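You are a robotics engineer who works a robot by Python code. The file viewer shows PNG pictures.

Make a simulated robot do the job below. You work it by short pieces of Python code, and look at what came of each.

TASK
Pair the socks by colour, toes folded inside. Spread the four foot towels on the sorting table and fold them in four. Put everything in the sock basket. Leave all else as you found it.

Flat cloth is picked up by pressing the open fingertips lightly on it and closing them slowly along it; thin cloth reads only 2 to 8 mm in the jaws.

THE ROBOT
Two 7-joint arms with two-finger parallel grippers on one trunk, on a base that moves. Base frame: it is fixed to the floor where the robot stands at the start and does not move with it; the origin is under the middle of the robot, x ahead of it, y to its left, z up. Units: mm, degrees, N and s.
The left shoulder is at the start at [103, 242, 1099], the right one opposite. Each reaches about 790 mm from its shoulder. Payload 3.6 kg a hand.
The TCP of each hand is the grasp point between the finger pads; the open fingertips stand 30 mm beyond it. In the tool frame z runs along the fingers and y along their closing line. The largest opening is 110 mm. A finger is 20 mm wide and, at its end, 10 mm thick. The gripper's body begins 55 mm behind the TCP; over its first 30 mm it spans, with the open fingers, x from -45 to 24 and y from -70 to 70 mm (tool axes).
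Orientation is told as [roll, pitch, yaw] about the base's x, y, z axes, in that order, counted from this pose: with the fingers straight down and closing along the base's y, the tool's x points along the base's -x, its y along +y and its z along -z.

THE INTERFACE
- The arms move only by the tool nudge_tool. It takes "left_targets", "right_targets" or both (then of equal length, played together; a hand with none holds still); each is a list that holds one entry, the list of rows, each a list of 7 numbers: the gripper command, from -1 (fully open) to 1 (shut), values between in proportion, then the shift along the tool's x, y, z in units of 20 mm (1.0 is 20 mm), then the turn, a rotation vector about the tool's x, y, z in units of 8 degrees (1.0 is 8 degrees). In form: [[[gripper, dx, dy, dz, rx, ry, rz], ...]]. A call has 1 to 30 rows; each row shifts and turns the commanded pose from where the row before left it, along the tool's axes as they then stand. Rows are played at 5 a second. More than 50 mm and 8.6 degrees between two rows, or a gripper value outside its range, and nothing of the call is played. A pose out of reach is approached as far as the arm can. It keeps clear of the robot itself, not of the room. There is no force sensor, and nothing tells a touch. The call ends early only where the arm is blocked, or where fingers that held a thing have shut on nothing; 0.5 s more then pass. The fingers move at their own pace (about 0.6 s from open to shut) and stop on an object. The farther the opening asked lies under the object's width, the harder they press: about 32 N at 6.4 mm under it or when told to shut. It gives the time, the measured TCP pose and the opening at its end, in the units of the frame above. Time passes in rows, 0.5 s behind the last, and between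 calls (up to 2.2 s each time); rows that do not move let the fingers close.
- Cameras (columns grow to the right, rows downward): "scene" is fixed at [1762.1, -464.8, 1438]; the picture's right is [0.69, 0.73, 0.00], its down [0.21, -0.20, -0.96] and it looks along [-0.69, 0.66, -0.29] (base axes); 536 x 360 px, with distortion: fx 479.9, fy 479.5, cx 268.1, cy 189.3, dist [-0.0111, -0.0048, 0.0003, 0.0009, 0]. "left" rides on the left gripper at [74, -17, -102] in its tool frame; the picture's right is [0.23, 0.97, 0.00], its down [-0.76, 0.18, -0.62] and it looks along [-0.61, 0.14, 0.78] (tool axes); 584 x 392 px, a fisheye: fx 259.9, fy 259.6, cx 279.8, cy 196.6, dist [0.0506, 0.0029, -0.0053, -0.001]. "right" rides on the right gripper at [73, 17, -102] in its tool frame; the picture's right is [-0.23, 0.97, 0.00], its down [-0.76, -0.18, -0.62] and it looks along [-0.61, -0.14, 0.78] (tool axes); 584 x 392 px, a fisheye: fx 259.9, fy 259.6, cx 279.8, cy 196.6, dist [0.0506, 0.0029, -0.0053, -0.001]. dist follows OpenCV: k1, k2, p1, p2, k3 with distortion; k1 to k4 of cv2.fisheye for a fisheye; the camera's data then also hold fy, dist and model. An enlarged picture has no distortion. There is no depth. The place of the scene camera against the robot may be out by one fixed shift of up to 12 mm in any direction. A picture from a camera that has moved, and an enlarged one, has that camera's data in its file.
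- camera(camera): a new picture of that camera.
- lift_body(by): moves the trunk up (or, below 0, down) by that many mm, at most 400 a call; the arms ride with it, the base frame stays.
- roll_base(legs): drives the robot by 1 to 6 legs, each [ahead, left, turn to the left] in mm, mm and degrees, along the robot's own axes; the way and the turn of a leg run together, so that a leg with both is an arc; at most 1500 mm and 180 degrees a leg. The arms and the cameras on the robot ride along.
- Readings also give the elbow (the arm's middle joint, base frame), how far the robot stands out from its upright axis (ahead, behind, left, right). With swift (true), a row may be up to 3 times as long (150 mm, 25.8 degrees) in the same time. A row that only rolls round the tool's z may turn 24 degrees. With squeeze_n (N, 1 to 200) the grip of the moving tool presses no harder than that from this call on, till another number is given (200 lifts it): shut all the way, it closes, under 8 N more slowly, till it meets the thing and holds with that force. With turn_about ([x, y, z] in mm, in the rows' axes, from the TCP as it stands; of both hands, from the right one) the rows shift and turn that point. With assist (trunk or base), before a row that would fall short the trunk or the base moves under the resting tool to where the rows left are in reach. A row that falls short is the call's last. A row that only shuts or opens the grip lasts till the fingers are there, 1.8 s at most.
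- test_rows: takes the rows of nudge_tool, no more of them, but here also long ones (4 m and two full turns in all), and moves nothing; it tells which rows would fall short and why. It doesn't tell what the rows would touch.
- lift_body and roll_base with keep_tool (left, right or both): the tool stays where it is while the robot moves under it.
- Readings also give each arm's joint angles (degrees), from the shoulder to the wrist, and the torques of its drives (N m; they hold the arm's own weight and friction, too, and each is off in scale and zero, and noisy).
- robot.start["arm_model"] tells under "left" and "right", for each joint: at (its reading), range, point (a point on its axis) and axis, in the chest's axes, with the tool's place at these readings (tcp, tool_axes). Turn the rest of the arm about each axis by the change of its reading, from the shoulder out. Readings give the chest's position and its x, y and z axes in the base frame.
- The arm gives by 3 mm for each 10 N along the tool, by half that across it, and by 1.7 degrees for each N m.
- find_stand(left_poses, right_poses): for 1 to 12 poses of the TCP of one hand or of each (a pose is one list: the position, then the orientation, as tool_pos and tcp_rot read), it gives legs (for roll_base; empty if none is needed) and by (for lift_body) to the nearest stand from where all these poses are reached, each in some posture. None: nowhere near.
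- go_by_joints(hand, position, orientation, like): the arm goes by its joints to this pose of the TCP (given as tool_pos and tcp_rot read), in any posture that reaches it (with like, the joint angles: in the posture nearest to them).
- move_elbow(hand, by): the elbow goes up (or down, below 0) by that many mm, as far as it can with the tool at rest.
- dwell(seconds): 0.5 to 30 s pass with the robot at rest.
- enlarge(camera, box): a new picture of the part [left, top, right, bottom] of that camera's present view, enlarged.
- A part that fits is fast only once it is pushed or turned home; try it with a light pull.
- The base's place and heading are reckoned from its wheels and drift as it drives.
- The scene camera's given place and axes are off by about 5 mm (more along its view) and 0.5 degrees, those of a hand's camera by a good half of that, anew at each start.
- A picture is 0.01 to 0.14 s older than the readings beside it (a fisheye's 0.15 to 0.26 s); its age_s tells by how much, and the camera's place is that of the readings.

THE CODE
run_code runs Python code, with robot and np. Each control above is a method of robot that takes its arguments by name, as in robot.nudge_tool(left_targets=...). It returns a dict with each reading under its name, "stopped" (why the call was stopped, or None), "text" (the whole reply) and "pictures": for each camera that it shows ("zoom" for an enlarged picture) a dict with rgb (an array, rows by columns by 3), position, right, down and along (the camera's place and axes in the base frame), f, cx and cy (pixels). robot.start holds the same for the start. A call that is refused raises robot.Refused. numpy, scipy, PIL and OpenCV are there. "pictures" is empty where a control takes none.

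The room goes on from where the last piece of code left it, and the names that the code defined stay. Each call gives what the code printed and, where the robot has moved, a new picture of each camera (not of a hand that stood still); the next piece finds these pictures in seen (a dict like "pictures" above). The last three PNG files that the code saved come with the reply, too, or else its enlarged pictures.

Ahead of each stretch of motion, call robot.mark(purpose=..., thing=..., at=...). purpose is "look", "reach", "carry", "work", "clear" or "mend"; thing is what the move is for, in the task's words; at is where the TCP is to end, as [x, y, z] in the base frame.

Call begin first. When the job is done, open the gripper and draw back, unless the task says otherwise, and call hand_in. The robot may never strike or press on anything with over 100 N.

Request:
begin()

```text
The code runs in /workdir/runs/start0.
time_s: 0.0
left_tool_pos: [344.3, 456.4, 1117.0]
left_tcp_rot: [0.3, -0.1, -0.4]
left_width: 109.9
left_joint angles: [121.8, -14.7, 66.4, 112.4, 10.0, 137.1, 22.0]
left_joint torques: [8.9, -1.1, -5.05, -2.25, -0.02, -0.06, -0.05]
left_elbow: [392.1, 188.1, 1207.1]
right_tool_pos: [347.6, 19.2, 1033.6]
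right_tcp_rot: [-0.4, 0.3, -0.1]
right_width: 109.9
right_joint angles: [127.7, 9.9, -87.5, 113.1, -98.3, 105.3, -110.0]
right_joint torques: [10.38, 2.36, 5.28, -3.13, 0.0, 0.01, 0.11]
right_elbow: [386.8, -266.0, 1228.2]
trunk travel left (down, up): [-216.0, 547.0]
robot x, y, heading: [-3.1, -0.0, -0.0]
stands out: [460.0, 300.0, 530.0, 320.0]
chest position: [84.3, 0.1, 1103.2]
chest axes: [[0.9725, 0.0, -0.233], [0.0, 1.0, -0.0001], [0.233, 0.0001, 0.9725]]
at 0 s; pictures: scene, right, left
```

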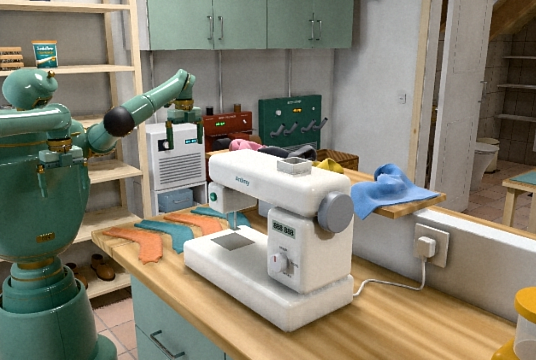

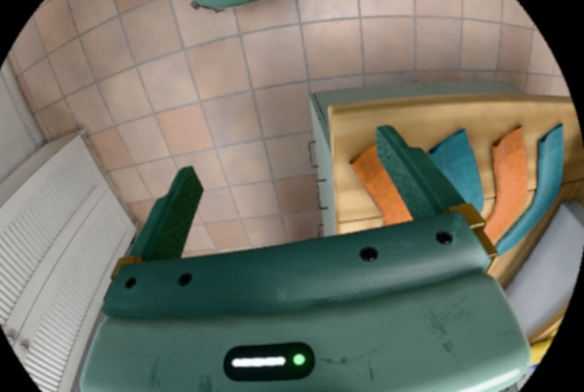

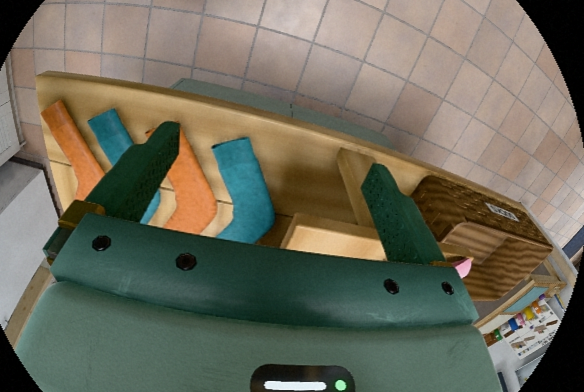

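```python
import json
s=robot.start
print(s.keys())
for k,v in s.items():
    if k!='pictures': print(k, v)
for c,p in s['pictures'].items():
    print(c,{k:(v if k!='rgb' else v.shape) for k,v in p.items()})
from PIL import Image
r=robot.enlarge(camera='scene',box=[80,120,300,280])
Image.fromarray(r['pictures']['zoom']['rgb']).save('a.png')
r=robot.enlarge(camera='scene',box=[200,100,460,260])
Image.fromarray(r['pictures']['zoom']['rgb']).save('b.png')
print({k:(v if k!='rgb' else v.shape) for k,v in r['pictures']['zoom'].items()})
```

```text
dict_keys(['stopped', 'text', 'time_s', 'left_tool_pos', 'left_tcp_rot', 'left_width', 'left_joint angles', 'left_joint torques', 'left_elbow', 'right_tool_pos', 'right_tcp_rot', 'right_width', 'right_joint angles', 'right_joint torques', 'right_elbow', 'trunk travel left (down, up)', 'robot x, y, heading', 'stands out', 'chest position', 'chest axes', 'pictures', 'arm_model'])
stopped None
text time_s: 0.0
left_tool_pos: [344.3, 456.4, 1117.0]
left_tcp_rot: [0.3, -0.1, -0.4]
left_width: 109.9
left_joint angles: [121.8, -14.7, 66.4, 112.4, 10.0, 137.1, 22.0]
left_joint torques: [8.9, -1.1, -5.05, -2.25, -0.02, -0.06, -0.05]
left_elbow: [392.1, 188.1, 1207.1]
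right_tool_pos: [347.6, 19.2, 1033.6]
right_tcp_rot: [-0.4, 0.3, -0.1]
right_width: 109.9
right_joint angles: [127.7, 9.9, -87.5, 113.1, -98.3, 105.3, -110.0]
right_joint torques: [10.38, 2.36, 5.28, -3.13, 0.0, 0.01, 0.11]
right_elbow: [386.8, -266.0, 1228.2]
trunk travel left (down, up): [-216.0, 547.0]
robot x, y, heading: [-3.1, -0.0, -0.0]
stands out: [460.0, 300.0, 530.0, 320.0]
chest position: [84.3, 0.1, 1103.2]
chest axes: [[0.9725, 0.0, -0.233], [0.0, 1.0, -0.0001], [0.233, 0.0001, 0.9725]]
time_s 0.0
left_tool_pos [344.3, 456.4, 1117.0]
left_tcp_rot [0.3, -0.1, -0.4]
left_width 109.9
left_joint angles [121.8, -14.7, 66.4, 112.4, 10.0, 137.1, 22.0]
left_joint torques [8.9, -1.1, -5.05, -2.25, -0.02, -0.06, -0.05]
left_elbow [392.1, 188.1, 1207.1]
right_tool_pos [347.6, 19.2, 1033.6]
right_tcp_rot [-0.4, 0.3, -0.1]
right_width 109.9
right_joint angles [127.7, 9.9, -87.5, 113.1, -98.3, 105.3, -110.0]
right_joint torques [10.38, 2.36, 5.28, -3.13, 0.0, 0.01, 0.11]
right_elbow [386.8, -266.0, 1228.2]
trunk travel left (down, up) [-216.0, 547.0]
robot x, y, heading [-3.1, -0.0, -0.0]
stands out [460.0, 300.0, 530.0, 320.0]
chest position [84.3, 0.1, 1103.2]
chest axes [[0.9725, 0.0, -0.233], [0.0, 1.0, -0.0001], [0.233, 0.0001, 0.9725]]
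arm_model {'left': {'at': [121.77, -14.74, 66.44, 112.35, 10.0, 137.06, 22.01], 'range': [[-66.0, 170.0], [-23.0, 147.0], [-147.0, 147.0], [2.0, 144.0], [-164.0, 164.0], [-164.0, 164.0], [-172.0, 172.0]], 'point': [[19.3, 173.6, 0.2], [19.3, 241.6, 0.2], [96.2, 217.8, 47.9], [275.3, 188.0, 172.7], [267.5, 275.5, 213.1], [204.0, 455.0, 259.0], [217.0, 455.3, 205.5]], 'axis': [[0.0, -1.0, -0.0001], [-0.5271, -0.0001, 0.8498], [-0.8219, 0.2545, -0.5097], [-0.5695, -0.3867, 0.7253], [0.3241, -0.9166, -0.2341], [-0.4372, -0.8035, 0.4041], [-0.2355, -0.0056, 0.9719]], 'slides': [False, False, False, False, False, False, False], 'tcp': [248.8, 456.1, 74.3], 'tool_axes': [[-0.9719, 0.0065, -0.2355], [0.005, 1.0, 0.007], [0.2355, 0.0056, -0.9719]]}, 'right': {'at': [127.67, 9.87, -87.45, 113.14, -98.32, 105.34, -110.05], 'range': [[-66.0, 170.0], [-23.0, 147.0], [-147.0, 147.0], [2.0, 144.0], [-164.0, 164.0], [-164.0, 164.0], [-172.0, 172.0]], 'point': [[19.3, -173.8, 0.1], [19.3, -241.8, 0.1], [92.2, -257.9, 56.5], [265.6, -266.6, 192.2], [268.7, -170.3, 200.0], [228.2, 20.1, 178.8], [240.8, 19.8, 125.3]], 'axis': [[0.0, -1.0, -0.0001], [0.6116, 0.0001, -0.7912], [0.7795, -0.1714, 0.6025], [-0.617, -0.0439, 0.7857], [-0.2068, 0.9724, -0.1081], [-0.6767, 0.2955, -0.6744], [0.2283, -0.0063, -0.9736]], 'slides': [False, False, False, False, False, False, False], 'tcp': [271.6, 18.9, -6.2], 'tool_axes': [[-0.9736, 0.0022, -0.2283], [0.0036, 1.0, -0.0056], [0.2283, -0.0063, -0.9736]]}}
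scene {'position': array([1762.1, -464.8, 1438. ]), 'right': array([0.6874, 0.7263, 0.    ]), 'down': array([ 0.2142, -0.2028, -0.9555]), 'along': array([-0.694 ,  0.6568, -0.295 ]), 'f': 479.9, 'cx': 268.1, 'cy': 189.3, 'fy': 479.5, 'dist': array([-0.0111, -0.0048,  0.0003,  0.0009,  0.    ]), 'model': 'radial', 'age_s': 0.055, 'rgb': (360, 536, 3)}
right {'position': array([ 274.4,   37. , 1136.2]), 'right': array([ 0.2294,  0.9733, -0.0071]), 'down': array([ 0.7651, -0.1758,  0.6195]), 'along': array([ 0.6017, -0.1475, -0.785 ]), 'f': 259.9, 'cx': 279.8, 'cy': 196.6, 'fy': 259.6, 'dist': array([ 0.0506,  0.0029, -0.0053, -0.001 ]), 'model': 'fisheye', 'age_s': 0.171, 'rgb': (392, 584, 3)}
left {'position': array([ 270.6,  439.2, 1217.6]), 'right': array([-0.2208,  0.9753,  0.0059]), 'down': array([0.762 , 0.1688, 0.6252]), 'along': array([ 0.6088,  0.1426, -0.7804]), 'f': 259.9, 'cx': 279.8, 'cy': 196.6, 'fy': 259.6, 'dist': array([ 0.0506,  0.0029, -0.0053, -0.001 ]), 'model': 'fisheye', 'age_s': 0.211, 'rgb': (392, 584, 3)}
{'position': array([1762.1, -464.8, 1438. ]), 'right': array([0.6874, 0.7263, 0.    ]), 'down': array([ 0.2142, -0.2028, -0.9555]), 'along': array([-0.694 ,  0.6568, -0.295 ]), 'f': 988.2, 'cx': 140.3, 'cy': 197.9, 'age_s': 0.055, 'rgb': (357, 536, 3)}
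at 0 s; pictures: a.png, b.png
```

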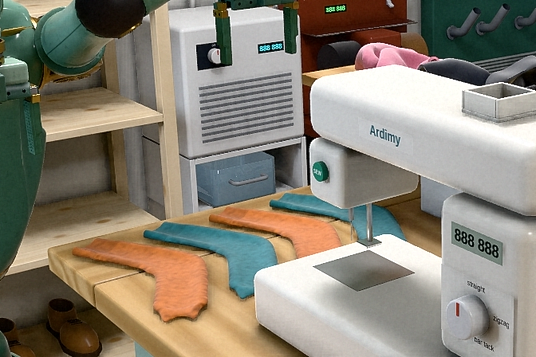

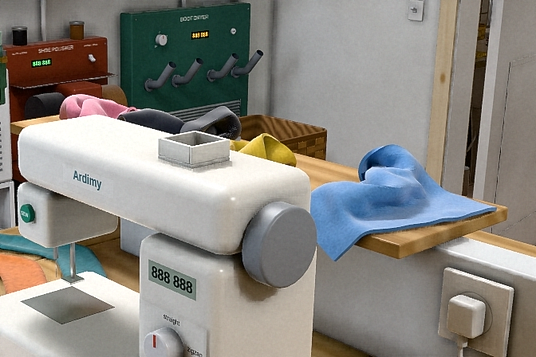

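```python
import cv2
def save(p,name,scale=1):
    im=p['rgb'] if isinstance(p,dict) else p
    if scale!=1: im=cv2.resize(im,None,fx=scale,fy=scale,interpolation=cv2.INTER_CUBIC)
    Image.fromarray(im).save(name)
S0=robot.start['pictures']
save(S0['scene'],'a.png',2.4);save(S0['left'],'b.png',2.2);save(S0['right'],'c.png',2.2)
```

```text
at 0 s; pictures: a.png, b.png, c.png
```

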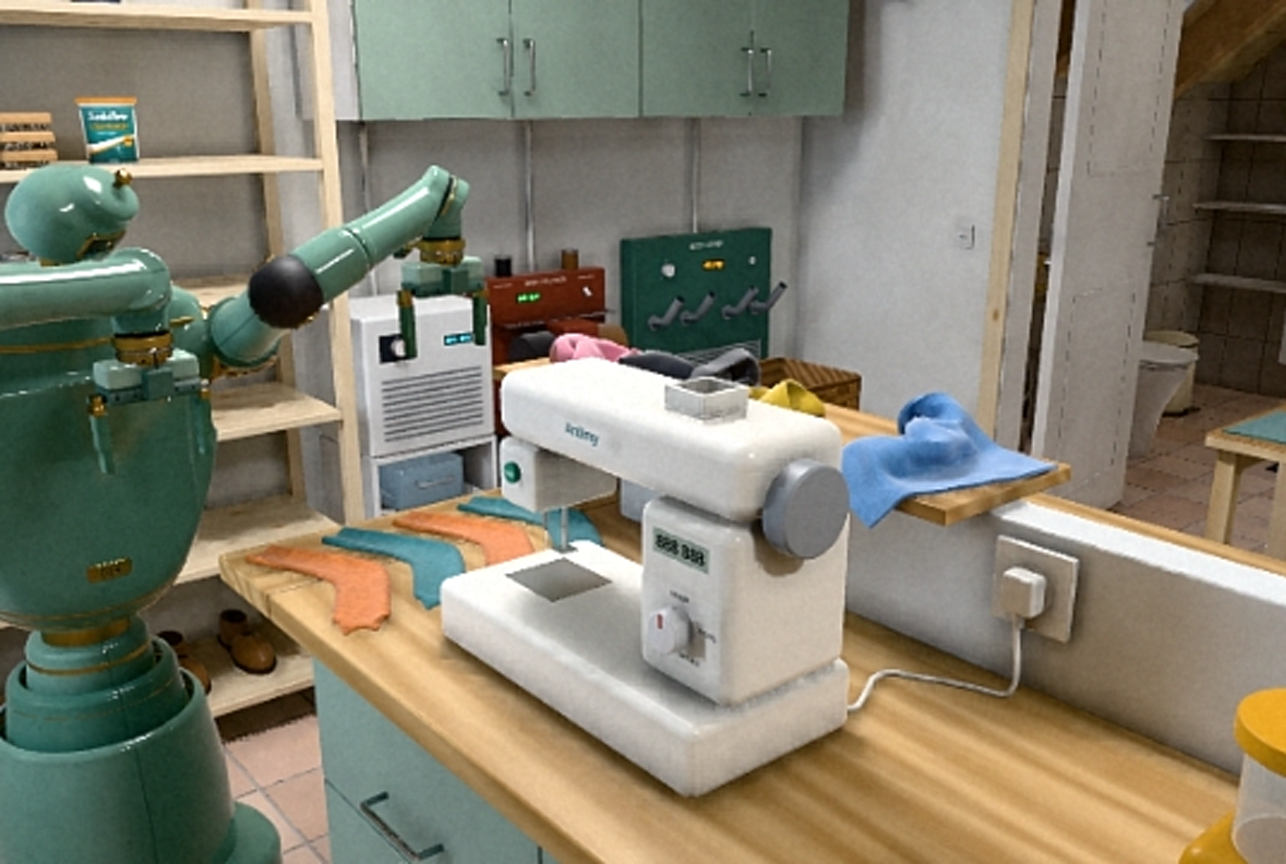

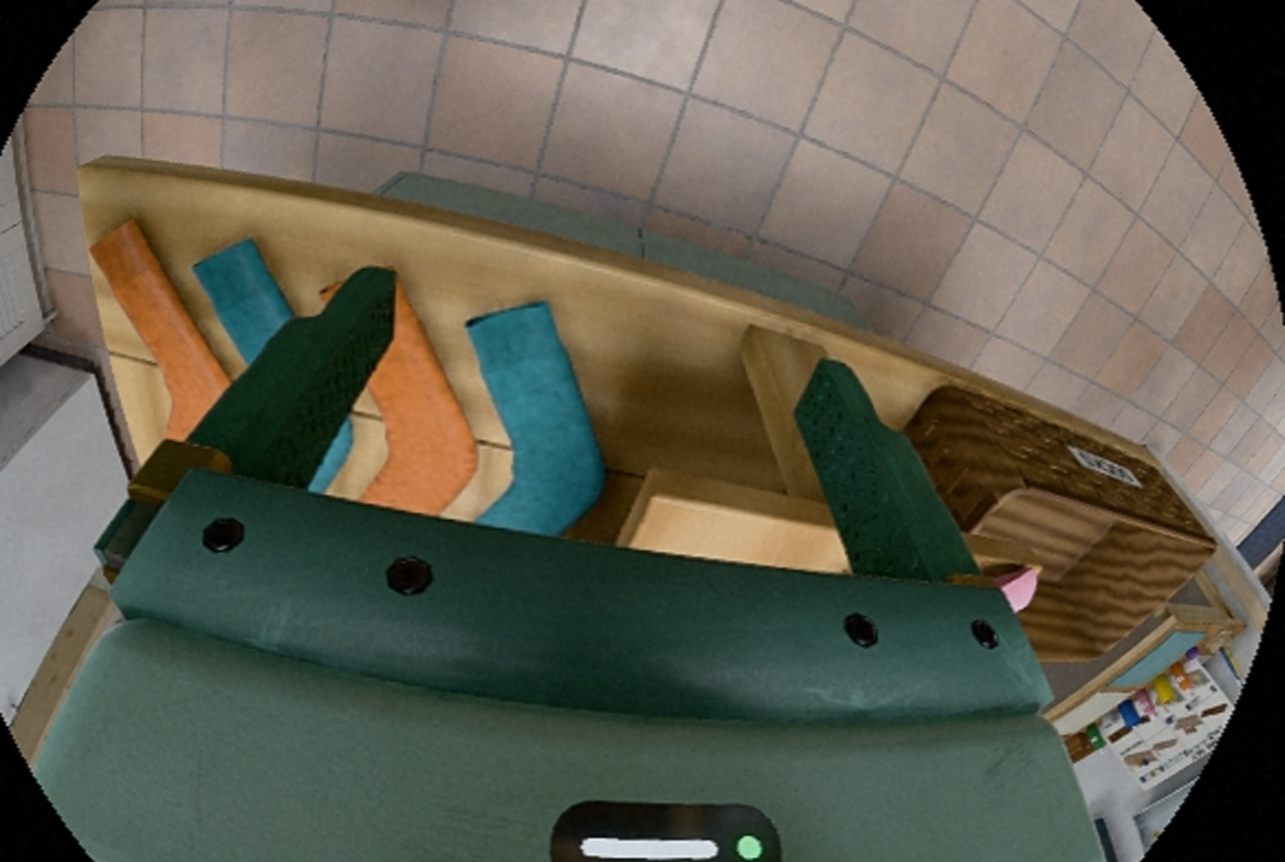

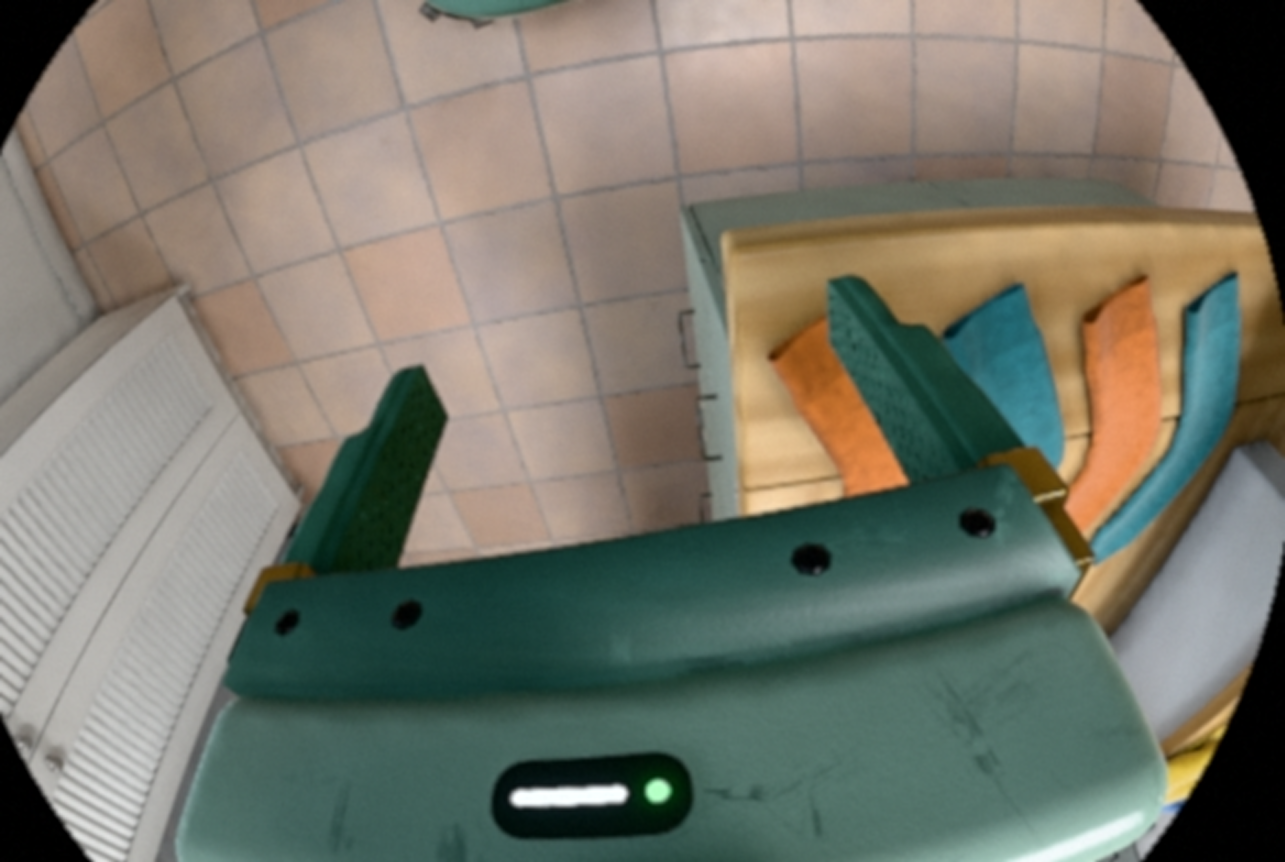

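```python
from scipy.spatial.transform import Rotation as Rot
def ray(p,u,v):
    u=np.asarray(u,float);v=np.asarray(v,float)
    fy=p.get('fy',p['f'])
    x=(u-p['cx'])/p['f'];y=(v-p['cy'])/fy
    m=p.get('model')
    if m=='fisheye':
        k=p['dist'];td=np.hypot(x,y);t=td.copy()
        for _ in range(15):
            f=t*(1+k[0]*t**2+k[1]*t**4+k[2]*t**6+k[3]*t**8)-td
            df=1+3*k[0]*t**2+5*k[1]*t**4+7*k[2]*t**6+9*k[3]*t**8
            t=t-f/df
        s=np.sin(t)/np.maximum(td,1e-9)
        c=np.stack([x*s,y*s,np.cos(t)],-1)
    elif m=='radial':
        pts=np.stack([np.ravel(u),np.ravel(v)],-1).reshape(-1,1,2)
        K=np.array([[p['f'],0,p['cx']],[0,fy,p['cy']],[0,0,1]])
        q=cv2.undistortPoints(pts,K,np.array(p['dist'])).reshape(u.shape+(2,))
        c=np.concatenate([q,np.ones(u.shape+(1,))],-1)
    else:
        c=np.stack([x,y,np.ones_like(x)],-1)
    M=np.stack([p['right'],p['down'],p['along']])
    d=c@M
    return d/np.linalg.norm(d,axis=-1,keepdims=True)
def proj(p,P):
    P=np.asarray(P,float)
    M=np.stack([p['right'],p['down'],p['along']])
    c=(P-p['position'])@M.T
    fy=p.get('fy',p['f']);m=p.get('model')
    if m=='fisheye':
        k=p['dist'];r=np.hypot(c[...,0],c[...,1]);t=np.arctan2(r,c[...,2])
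        td=t*(1+k[0]*t**2+k[1]*t**4+k[2]*t**6+k[3]*t**8)
        td=np.where(t>1.55,50,td)
        x=c[...,0]/np.maximum(r,1e-9)*td;y=c[...,1]/np.maximum(r,1e-9)*td
    else:
        z=np.where(c[...,2]>1,c[...,2],1e-3)
        x=c[...,0]/z;y=c[...,1]/z
        if m=='radial':
            k1,k2,p1,p2,k3=p['dist'];r2=np.minimum(x*x+y*y,2)
            g=1+k1*r2+k2*r2*r2+k3*r2**3
            x,y=x*g+2*p1*x*y+p2*(r2+2*x*x),y*g+p1*(r2+2*y*y)+2*p2*x*y
    return np.stack([x*p['f']+p['cx'],y*fy+p['cy']],-1)
def onz(p,u,v,z):
    d=ray(p,u,v);t=(z-p['position'][2])/d[...,2]
    return p['position']+d*t[...,None] if d.ndim>1 else p['position']+d*t
def tri(obs):
    A=np.zeros((3,3));b=np.zeros(3);L=[]
    for p,u,v in obs:
        d=ray(p,u,v);Q=np.eye(3)-np.outer(d,d);A+=Q;b+=Q@p['position'];L.append((Q,p['position']))
    X=np.linalg.solve(A,b)
    return X.round(1),[round(float(np.linalg.norm(Q@(X-o))),1) for Q,o in L]
def ortho(p,z,xr,yr,res=1.0,grid=50,name=None):
    # top view: up = +x, left = +y
    xs=np.arange(xr[1],xr[0],-res);ys=np.arange(yr[1],yr[0],-res)
    X,Y=np.meshgrid(xs,ys,indexing='ij')
    uv=proj(p,np.stack([X,Y,np.full_like(X,z)],-1)).astype(np.float32)
    im=cv2.remap(np.ascontiguousarray(p['rgb']),uv[...,0],uv[...,1],cv2.INTER_CUBIC)
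    if grid:
        ov=im.copy()
        for x in range(int(np.ceil(xr[0]/grid))*grid,int(xr[1])+1,grid):
            r=int(round((xr[1]-x)/res));cv2.line(ov,(0,r),(im.shape[1],r),(255,255,255),1)
        for y in range(int(np.ceil(yr[0]/grid))*grid,int(yr[1])+1,grid):
            c=int(round((yr[1]-y)/res));cv2.line(ov,(c,0),(c,im.shape[0]),(255,255,255),1)
        im=cv2.addWeighted(ov,0.3,im,0.7,0)
        for x in range(int(np.ceil(xr[0]/grid))*grid,int(xr[1])+1,grid):
            r=int(round((xr[1]-x)/res));cv2.putText(im,str(x),(2,r-2),0,0.4,(255,255,0),1,cv2.LINE_AA)
        for y in range(int(np.ceil(yr[0]/grid))*grid,int(yr[1])+1,grid):
            c=int(round((yr[1]-y)/res));cv2.putText(im,str(y),(c+2,12),0,0.4,(255,255,0),1,cv2.LINE_AA)
    if name: Image.fromarray(im).save(name)
    return im
sc,L,R=S0['scene'],S0['left'],S0['right']
def px(u,v,s): return ((u+.5)/s-.5,(v+.5)/s-.5)
print('corner',tri([(sc,*px(220,556,2.4)),(L,*px(80,167,2.2)),(R,*px(723,236,2.2))]))
print('teal2 cuff',tri([(L,*px(548,302,2.2)),(R,*px(1237,273,2.2))]))
print('teal2 cuff b',tri([(L,*px(466,322,2.2)),(R,*px(1186,310,2.2))]))
print('teal1 cuff',tri([(L,*px(252,238,2.2)),(R,*px(1021,284,2.2))]))
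print('or1 cuff',tri([(L,*px(90,247,2.2)),(R,*px(770,357,2.2)),(sc,*px(246,560,2.4))]))
```

```text
corner (array([377.2,  73.6, 875.9]), [13.4, 5.2, 11.3])
teal2 cuff (array([436. , 433.7, 876.2]), [2.6, 2.6])
teal2 cuff b (array([459.7, 381.6, 878. ]), [3.4, 3.4])
teal1 cuff (array([420.5, 226.9, 881.5]), [1.7, 1.7])
or1 cuff (array([438.8,  83.9, 887.3]), [6.7, 6.3, 11.1])
at 0 s; pictures: none, as the robot has not moved
```

```python
ortho(L,875,(250,1000),(-50,1400),1.2,100,'a.png')
ortho(sc,875,(250,1600),(-100,1400),1.5,100,'b.png')
r=robot.enlarge(camera='left',box=[380,150,584,392]);save(r['pictures']['zoom'],'c.png',2)
```

```text
at 0 s; pictures: a.png, b.png, c.png
```

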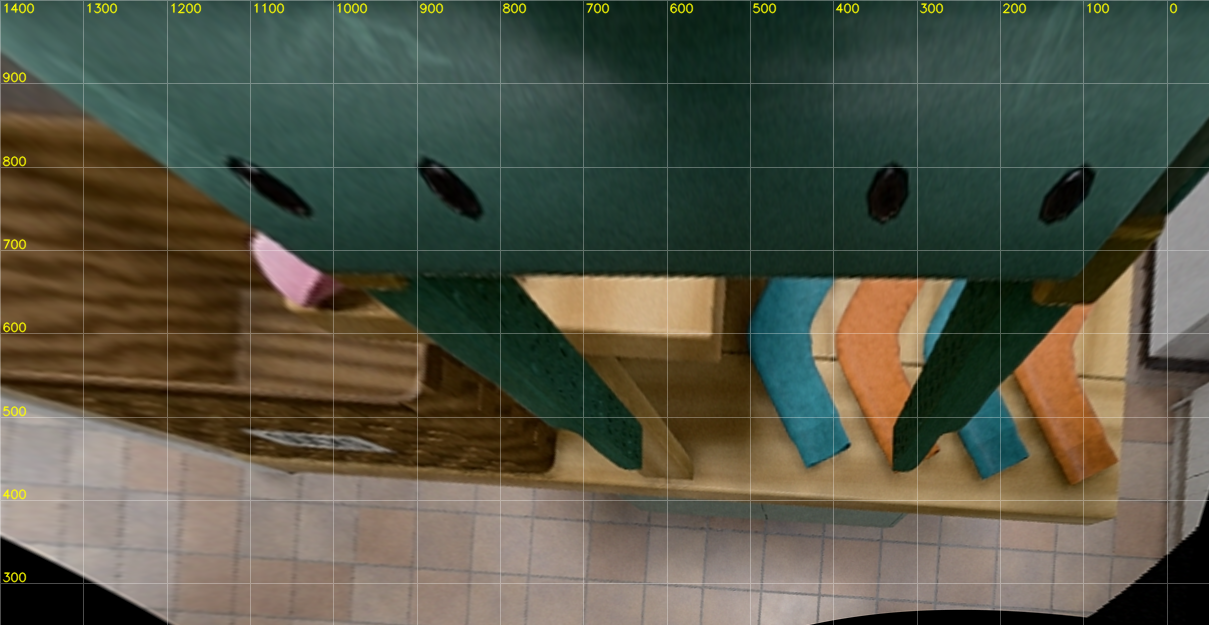

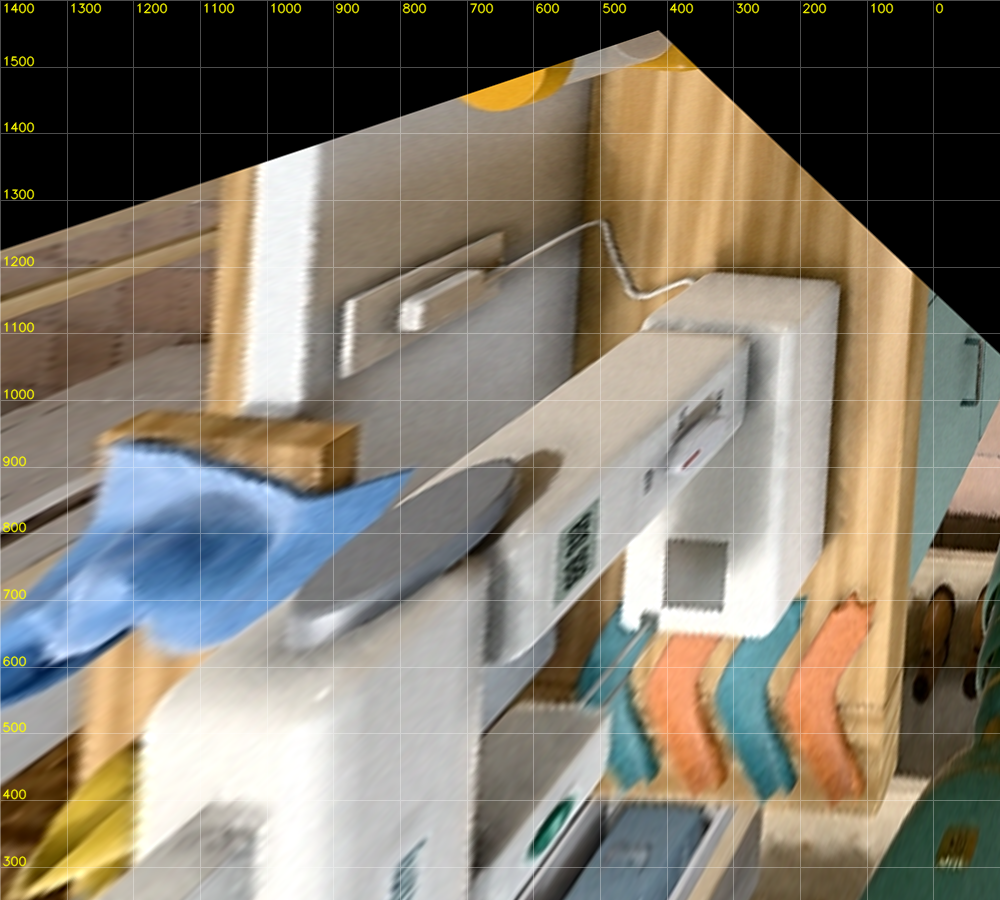

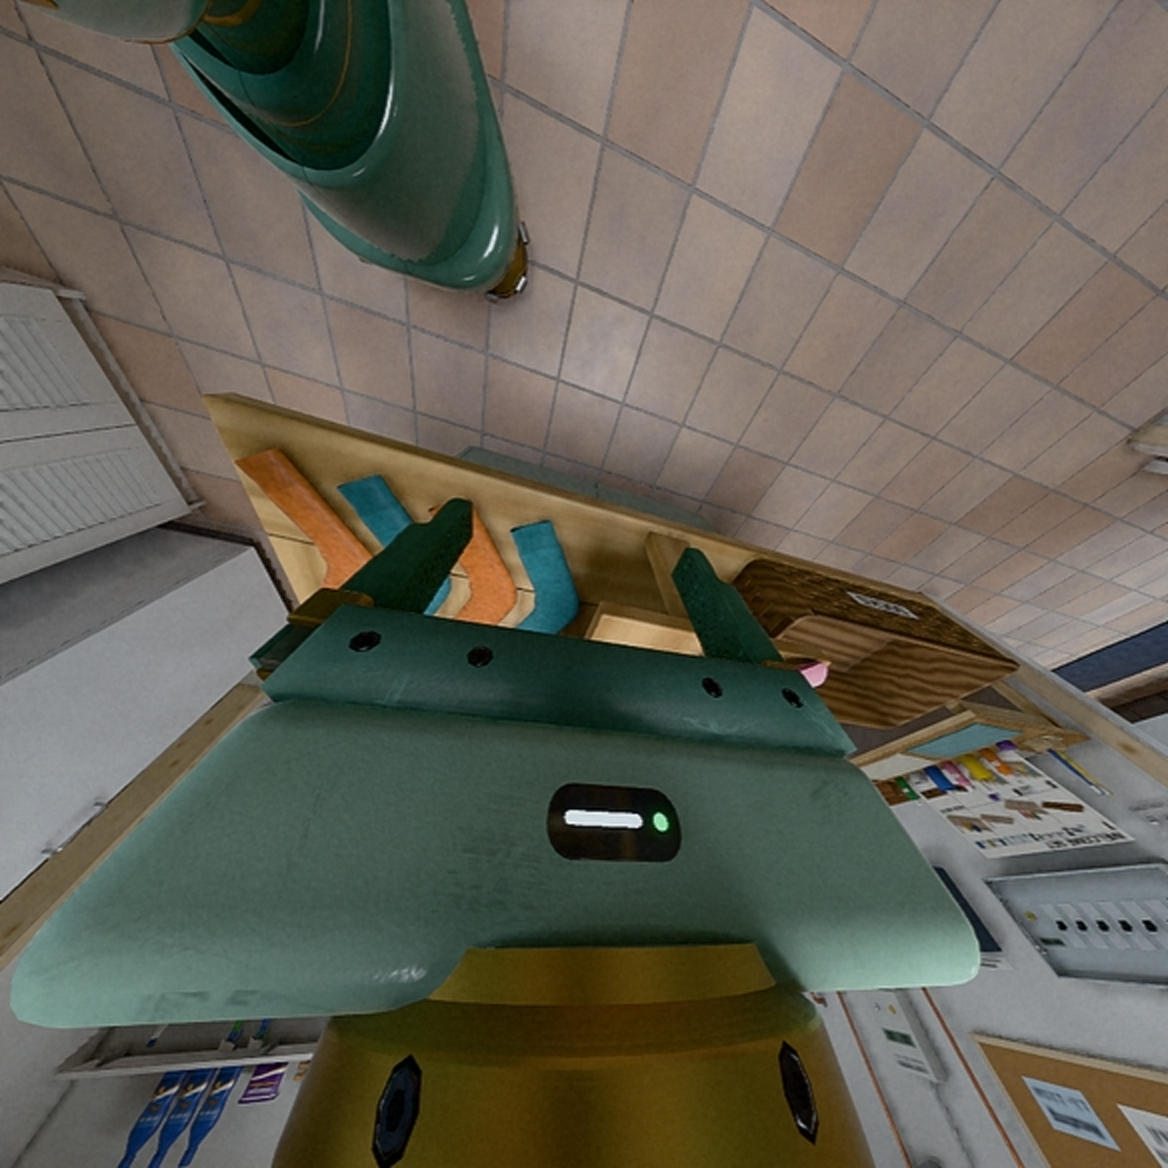

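```python
print({k:(v if k!='rgb' else v.shape) for k,v in r['pictures']['zoom'].items()})
ZL0=r['pictures']['zoom']
r=robot.enlarge(camera='left',box=[270,130,470,280]);z=r['pictures']['zoom'];save(z,'a.png',2)
print({k:(v if k!='rgb' else v.shape) for k,v in z.items()})
r=robot.enlarge(camera='left',box=[400,170,560,310]);z=r['pictures']['zoom'];save(z,'b.png',2)
print({k:(v if k!='rgb' else v.shape) for k,v in z.items()})
r=robot.enlarge(camera='right',box=[480,120,584,380]);z=r['pictures']['zoom'];save(z,'c.png',2)
print({k:(v if k!='rgb' else v.shape) for k,v in z.items()})
```

```text
{'position': array([ 270.6,  439.2, 1217.6]), 'right': array([-0.2208,  0.9753,  0.0059]), 'down': array([0.762 , 0.1688, 0.6252]), 'along': array([ 0.6088,  0.1426, -0.7804]), 'f': 136.2, 'cx': 291.8, 'cy': 291.8, 'age_s': 0.211, 'rgb': (584, 584, 3)}
{'position': array([ 270.6,  439.2, 1217.6]), 'right': array([-0.2208,  0.9753,  0.0059]), 'down': array([0.762 , 0.1688, 0.6252]), 'along': array([ 0.6088,  0.1426, -0.7804]), 'f': 623.2, 'cx': 24.0, 'cy': 265.8, 'age_s': 0.211, 'rgb': (584, 584, 3)}
{'position': array([ 270.6,  439.2, 1217.6]), 'right': array([-0.2208,  0.9753,  0.0059]), 'down': array([0.762 , 0.1688, 0.6252]), 'along': array([ 0.6088,  0.1426, -0.7804]), 'f': 434.8, 'cx': -214.9, 'cy': 164.4, 'age_s': 0.211, 'rgb': (584, 584, 3)}
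{'position': array([ 274.4,   37. , 1136.2]), 'right': array([ 0.2294,  0.9733, -0.0071]), 'down': array([ 0.7651, -0.1758,  0.6195]), 'along': array([ 0.6017, -0.1475, -0.785 ]), 'f': 136.2, 'cx': 291.8, 'cy': 291.8, 'age_s': 0.171, 'rgb': (584, 584, 3)}
at 0 s; pictures: a.png, b.png, c.png
```

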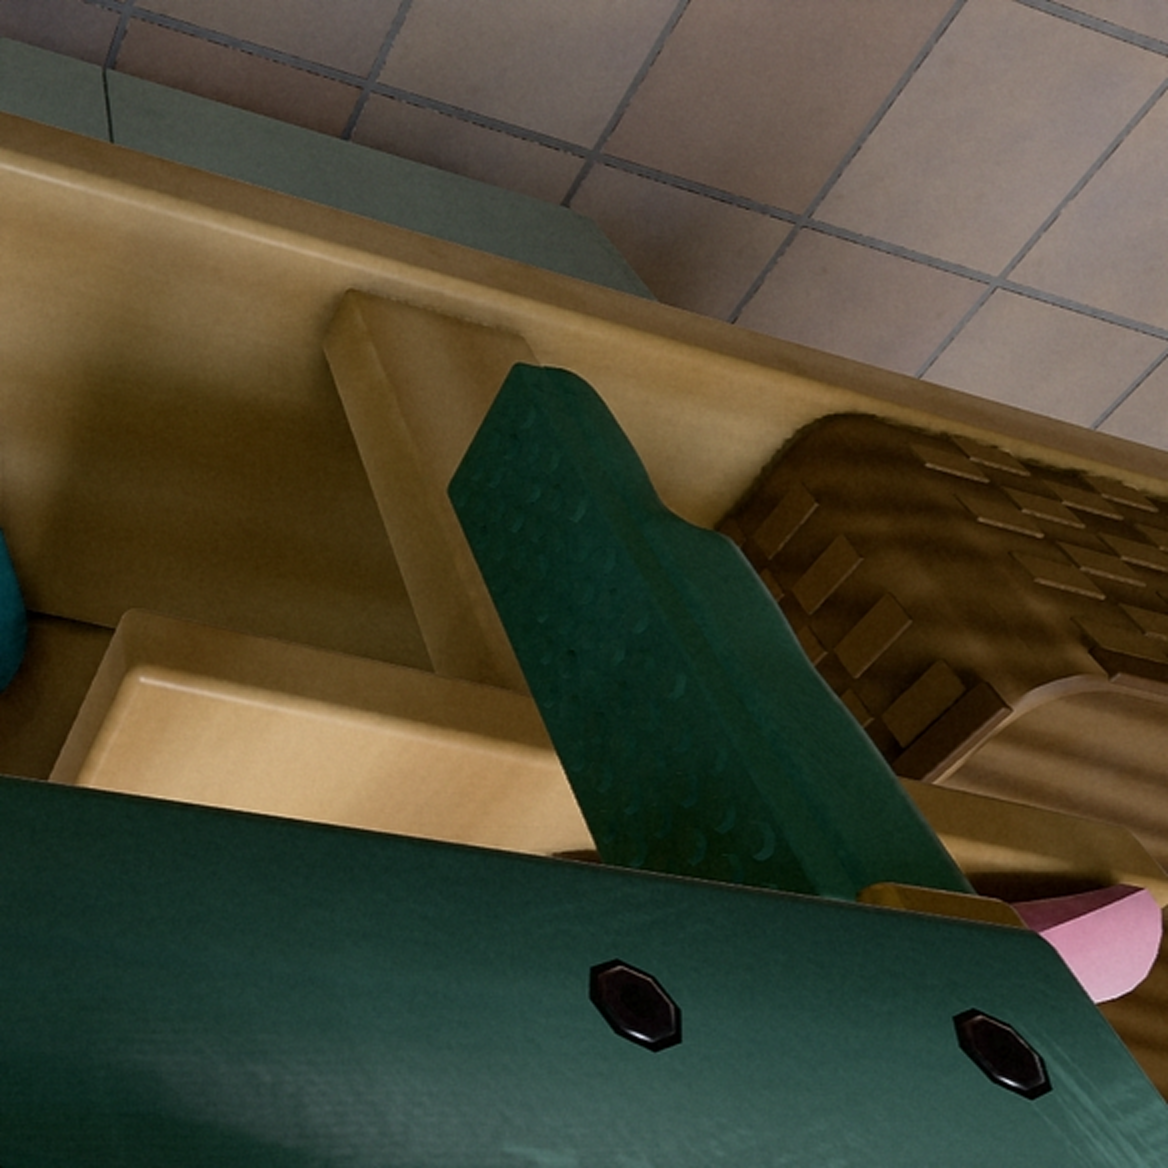

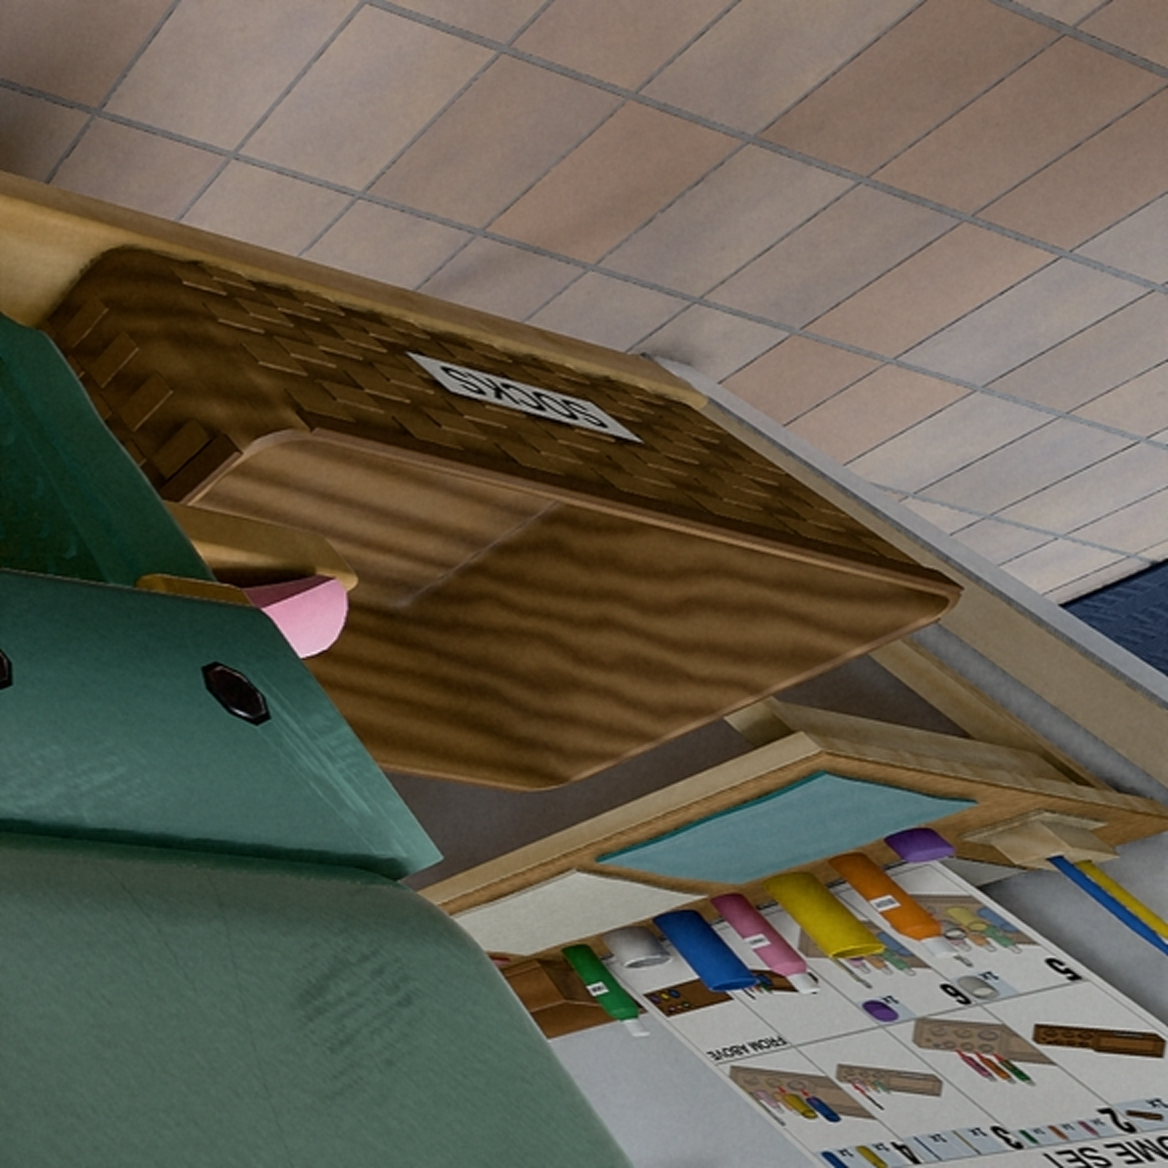

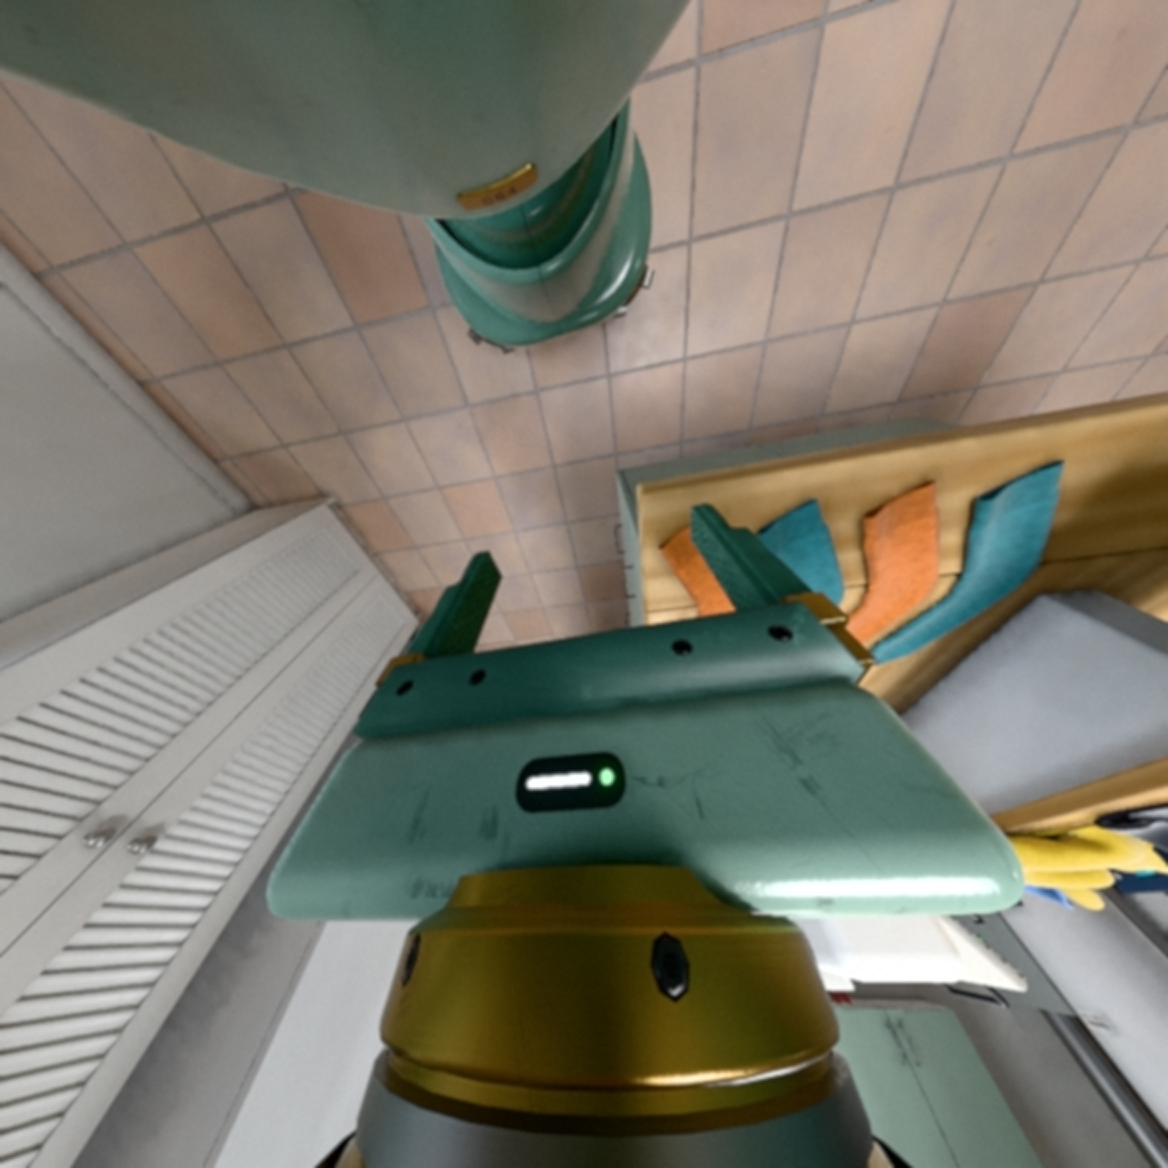

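```python
ZR0=z
ZLa=dict(ZL0,f=623.2,cx=24.0,cy=265.8);ZLb=dict(ZL0,f=434.8,cx=-214.9,cy=164.4)
r=robot.enlarge(camera='scene',box=[190,125,290,195]);Za=r['pictures']['zoom'];save(Za,'a.png',2)
r=robot.enlarge(camera='scene',box=[275,125,375,195]);Zb=r['pictures']['zoom'];save(Zb,'b.png',2)
r=robot.enlarge(camera='scene',box=[340,150,460,235]);Zc=r['pictures']['zoom'];save(Zc,'c.png',2)
print(tri([(sc,*px(497,367,2.4)),(ZLa,*px(140,680,2))]))
for zz in (1030,1050,1070):
    print(zz,onz(sc,*px(945,513,2.4),zz).round(),onz(sc,*px(1068,465,2.4),zz).round(),onz(ZLa,*px(140,680,2),zz).round(),onz(ZLb,*px(355,585,2),zz).round())
print('leg',onz(ZLa,*px(350,290,2),875).round(),onz(ZLa,*px(530,340,2),875).round())
print('basket foot',onz(ZLa,*px(830,415,2),875).round(), 'table corner',onz(ZLb,*px(708,400,2),875).round())
print('wardrobe',onz(ZR0,*px(330,498,2),0).round(),onz(ZR0,*px(420,620,2),0).round(),onz(ZR0,*px(250,508,2),0).round(),onz(ZR0,*px(0,255,2),0).round())
print('cabinet',onz(ZR0,*px(618,470,2),0).round(),onz(ZR0,*px(618,470,2),80).round(),onz(ZLa,*px(565,205,2),0).round())
print('machine',[onz(sc,*px(u,v,2.4),875).round() for u,v in [(443,640),(690,797),(847,728)]])
```

```text
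(array([ 426.8,  497.2, 1063.3]), [7.4, 7.4])
1030 [1163.  530. 1030.] [1171.  776. 1030.] [ 452.  501. 1030.] [ 472.  779. 1030.]
1050 [1193.  481. 1050.] [1200.  715. 1050.] [ 433.  495. 1050.] [ 450.  743. 1050.]
1070 [1222.  432. 1070.] [1229.  655. 1070.] [ 413.  488. 1070.] [ 429.  707. 1070.]
leg [426. 571. 875.] [430. 632. 875.]
basket foot [434. 742. 875.] table corner [ 452. 1119.  875.]
wardrobe [  445. -1129.     0.] [ 1192. -1193.     0.] [  402. -1509.     0.] [ -335. -1476.     0.]
cabinet [611.  88.   0.] [587.  85.  80.] [ 681. 1089.    0.]
machine [array([784., 159., 875.]), array([1176.,  143.,  875.]), array([1199.,  330.,  875.])]
at 0 s; pictures: a.png, b.png, c.png
```

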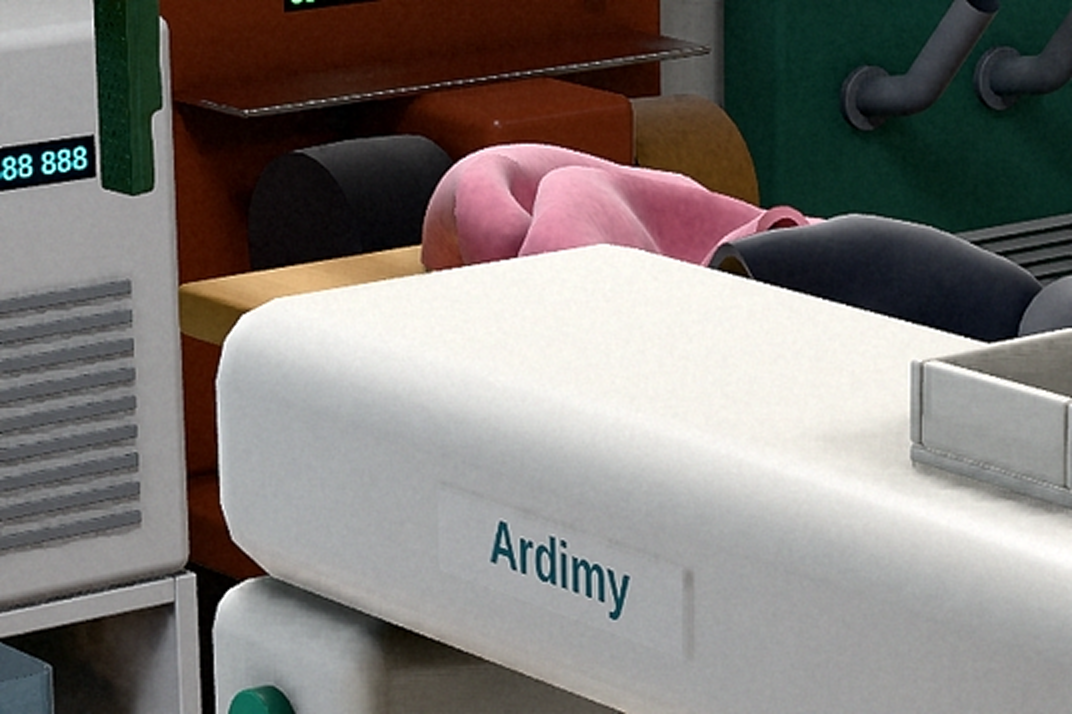

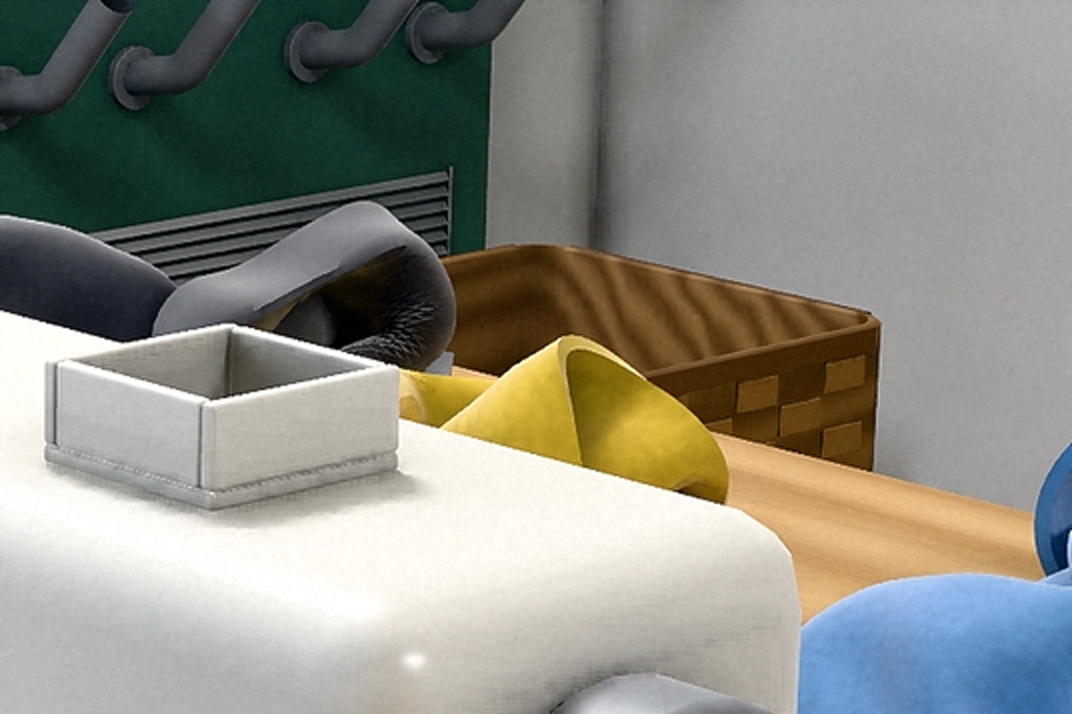

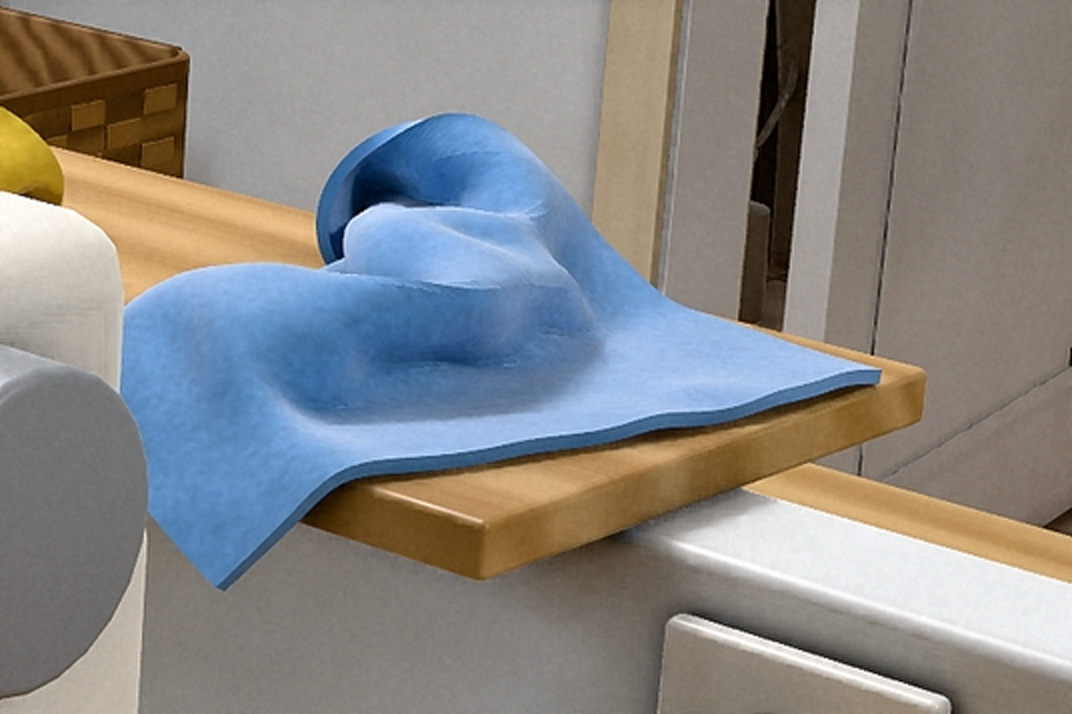

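```python
import time
R0=np.diag([-1.,1,-1])
def RM(rpy): return Rot.from_euler('xyz',rpy,degrees=True).as_matrix()@R0
def RPY(M): return Rot.from_matrix(M@R0.T).as_euler('xyz',degrees=True)
ST=dict(robot.start)
def upd(r,show=True):
    for k,v in r.items():
        if k not in('pictures','text'): ST[k]=v
    if show:
        print('t',r.get('time_s'),'stopped:',r.get('stopped'))
        for h in('left','right'):
            if h+'_tool_pos' in r: print(' ',h,r[h+'_tool_pos'],r[h+'_tcp_rot'],'w',r[h+'_width'],'elb',r.get(h+'_elbow'),'q',np.round(r.get(h+'_joint angles',[0])).astype(int).tolist())
    return r
AM=robot.start['arm_model']
def fk(h,q,chest=None):
    m=AM[h];Rr=np.eye(3);t=np.zeros(3);pts=[]
    for i in range(7):
        p=np.array(m['point'][i]);a=np.array(m['axis'][i]);a=a/np.linalg.norm(a)
        pts.append(Rr@p+t)
        Ri=Rot.from_rotvec(a*np.radians(q[i]-m['at'][i])).as_matrix()
        t=t+Rr@(p-Ri@p);Rr=Rr@Ri
    pts.append(Rr@np.array(m['tcp'])+t)
    T=Rr@np.array(m['tool_axes']).T
    cp,ca=chest if chest else (np.array(ST['chest position']),np.array(ST['chest axes']).T)
    return np.array(pts)@ca.T+cp,ca@T
for h in('left','right'):
    P,T=fk(h,ST[h+'_joint angles']);print(P.round(),RPY(T).round(1))
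print(robot.find_stand(left_poses=[[430,420,905,0,0,0],[720,420,905,0,0,0],[600,420,1200,0,0,0]],right_poses=[[430,130,905,0,0,0],[720,130,905,0,0,0],[600,130,1200,0,0,0]])['text'])
print(robot.find_stand(left_poses=[[430,420,905,0,0,0],[720,420,905,0,0,0],[570,920,1150,0,0,0],[570,920,920,0,0,0]],right_poses=[[430,130,905,0,0,0],[720,130,905,0,0,0],[600,130,1200,0,0,0]])['text'])
# sewing machine head
for nm,(u,v) in dict(headtop_near=(510,378),headtop_far=(610,360),headbot=(503,500)).items():
    for yy in (190,240,290,330):
        d=ray(sc,*px(u,v,2.4));t=(yy-sc['position'][1])/d[1];print(nm,(sc['position']+t*d).round())
```

```text
[[ 103.  174. 1099.]
 [ 103.  242. 1099.]
 [ 189.  218. 1127.]
 [ 392.  188. 1207.]
 [ 394.  276. 1248.]
 [ 342.  455. 1308.]
 [ 343.  456. 1253.]
 [ 343.  456. 1118.]] [ 0.3 -0.2 -0.3]
[[ 103. -174. 1099.]
 [ 103. -242. 1099.]
 [ 187. -258. 1137.]
 [ 387. -267. 1228.]
 [ 392. -170. 1235.]
 [ 348.   20. 1224.]
 [ 348.   20. 1169.]
 [ 347.   19. 1034.]] [-0.4  0.3 -0.2]
legs: [[225.0, 225.0, 0.0]]
by: 200.0
legs: [[225.0, 300.0, 0.0]]
by: 200.0
headtop_near [ 881.  190. 1180.]
headtop_near [ 813.  240. 1160.]
headtop_near [ 746.  290. 1140.]
headtop_near [ 692.  330. 1125.]
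headtop_far [1027.  190. 1221.]
headtop_far [ 971.  240. 1204.]
headtop_far [ 915.  290. 1188.]
headtop_far [ 870.  330. 1175.]
headbot [ 862.  190. 1049.]
headbot [ 793.  240. 1020.]
headbot [724. 290. 990.]
headbot [669. 330. 966.]
at 0 s; pictures: scene
```

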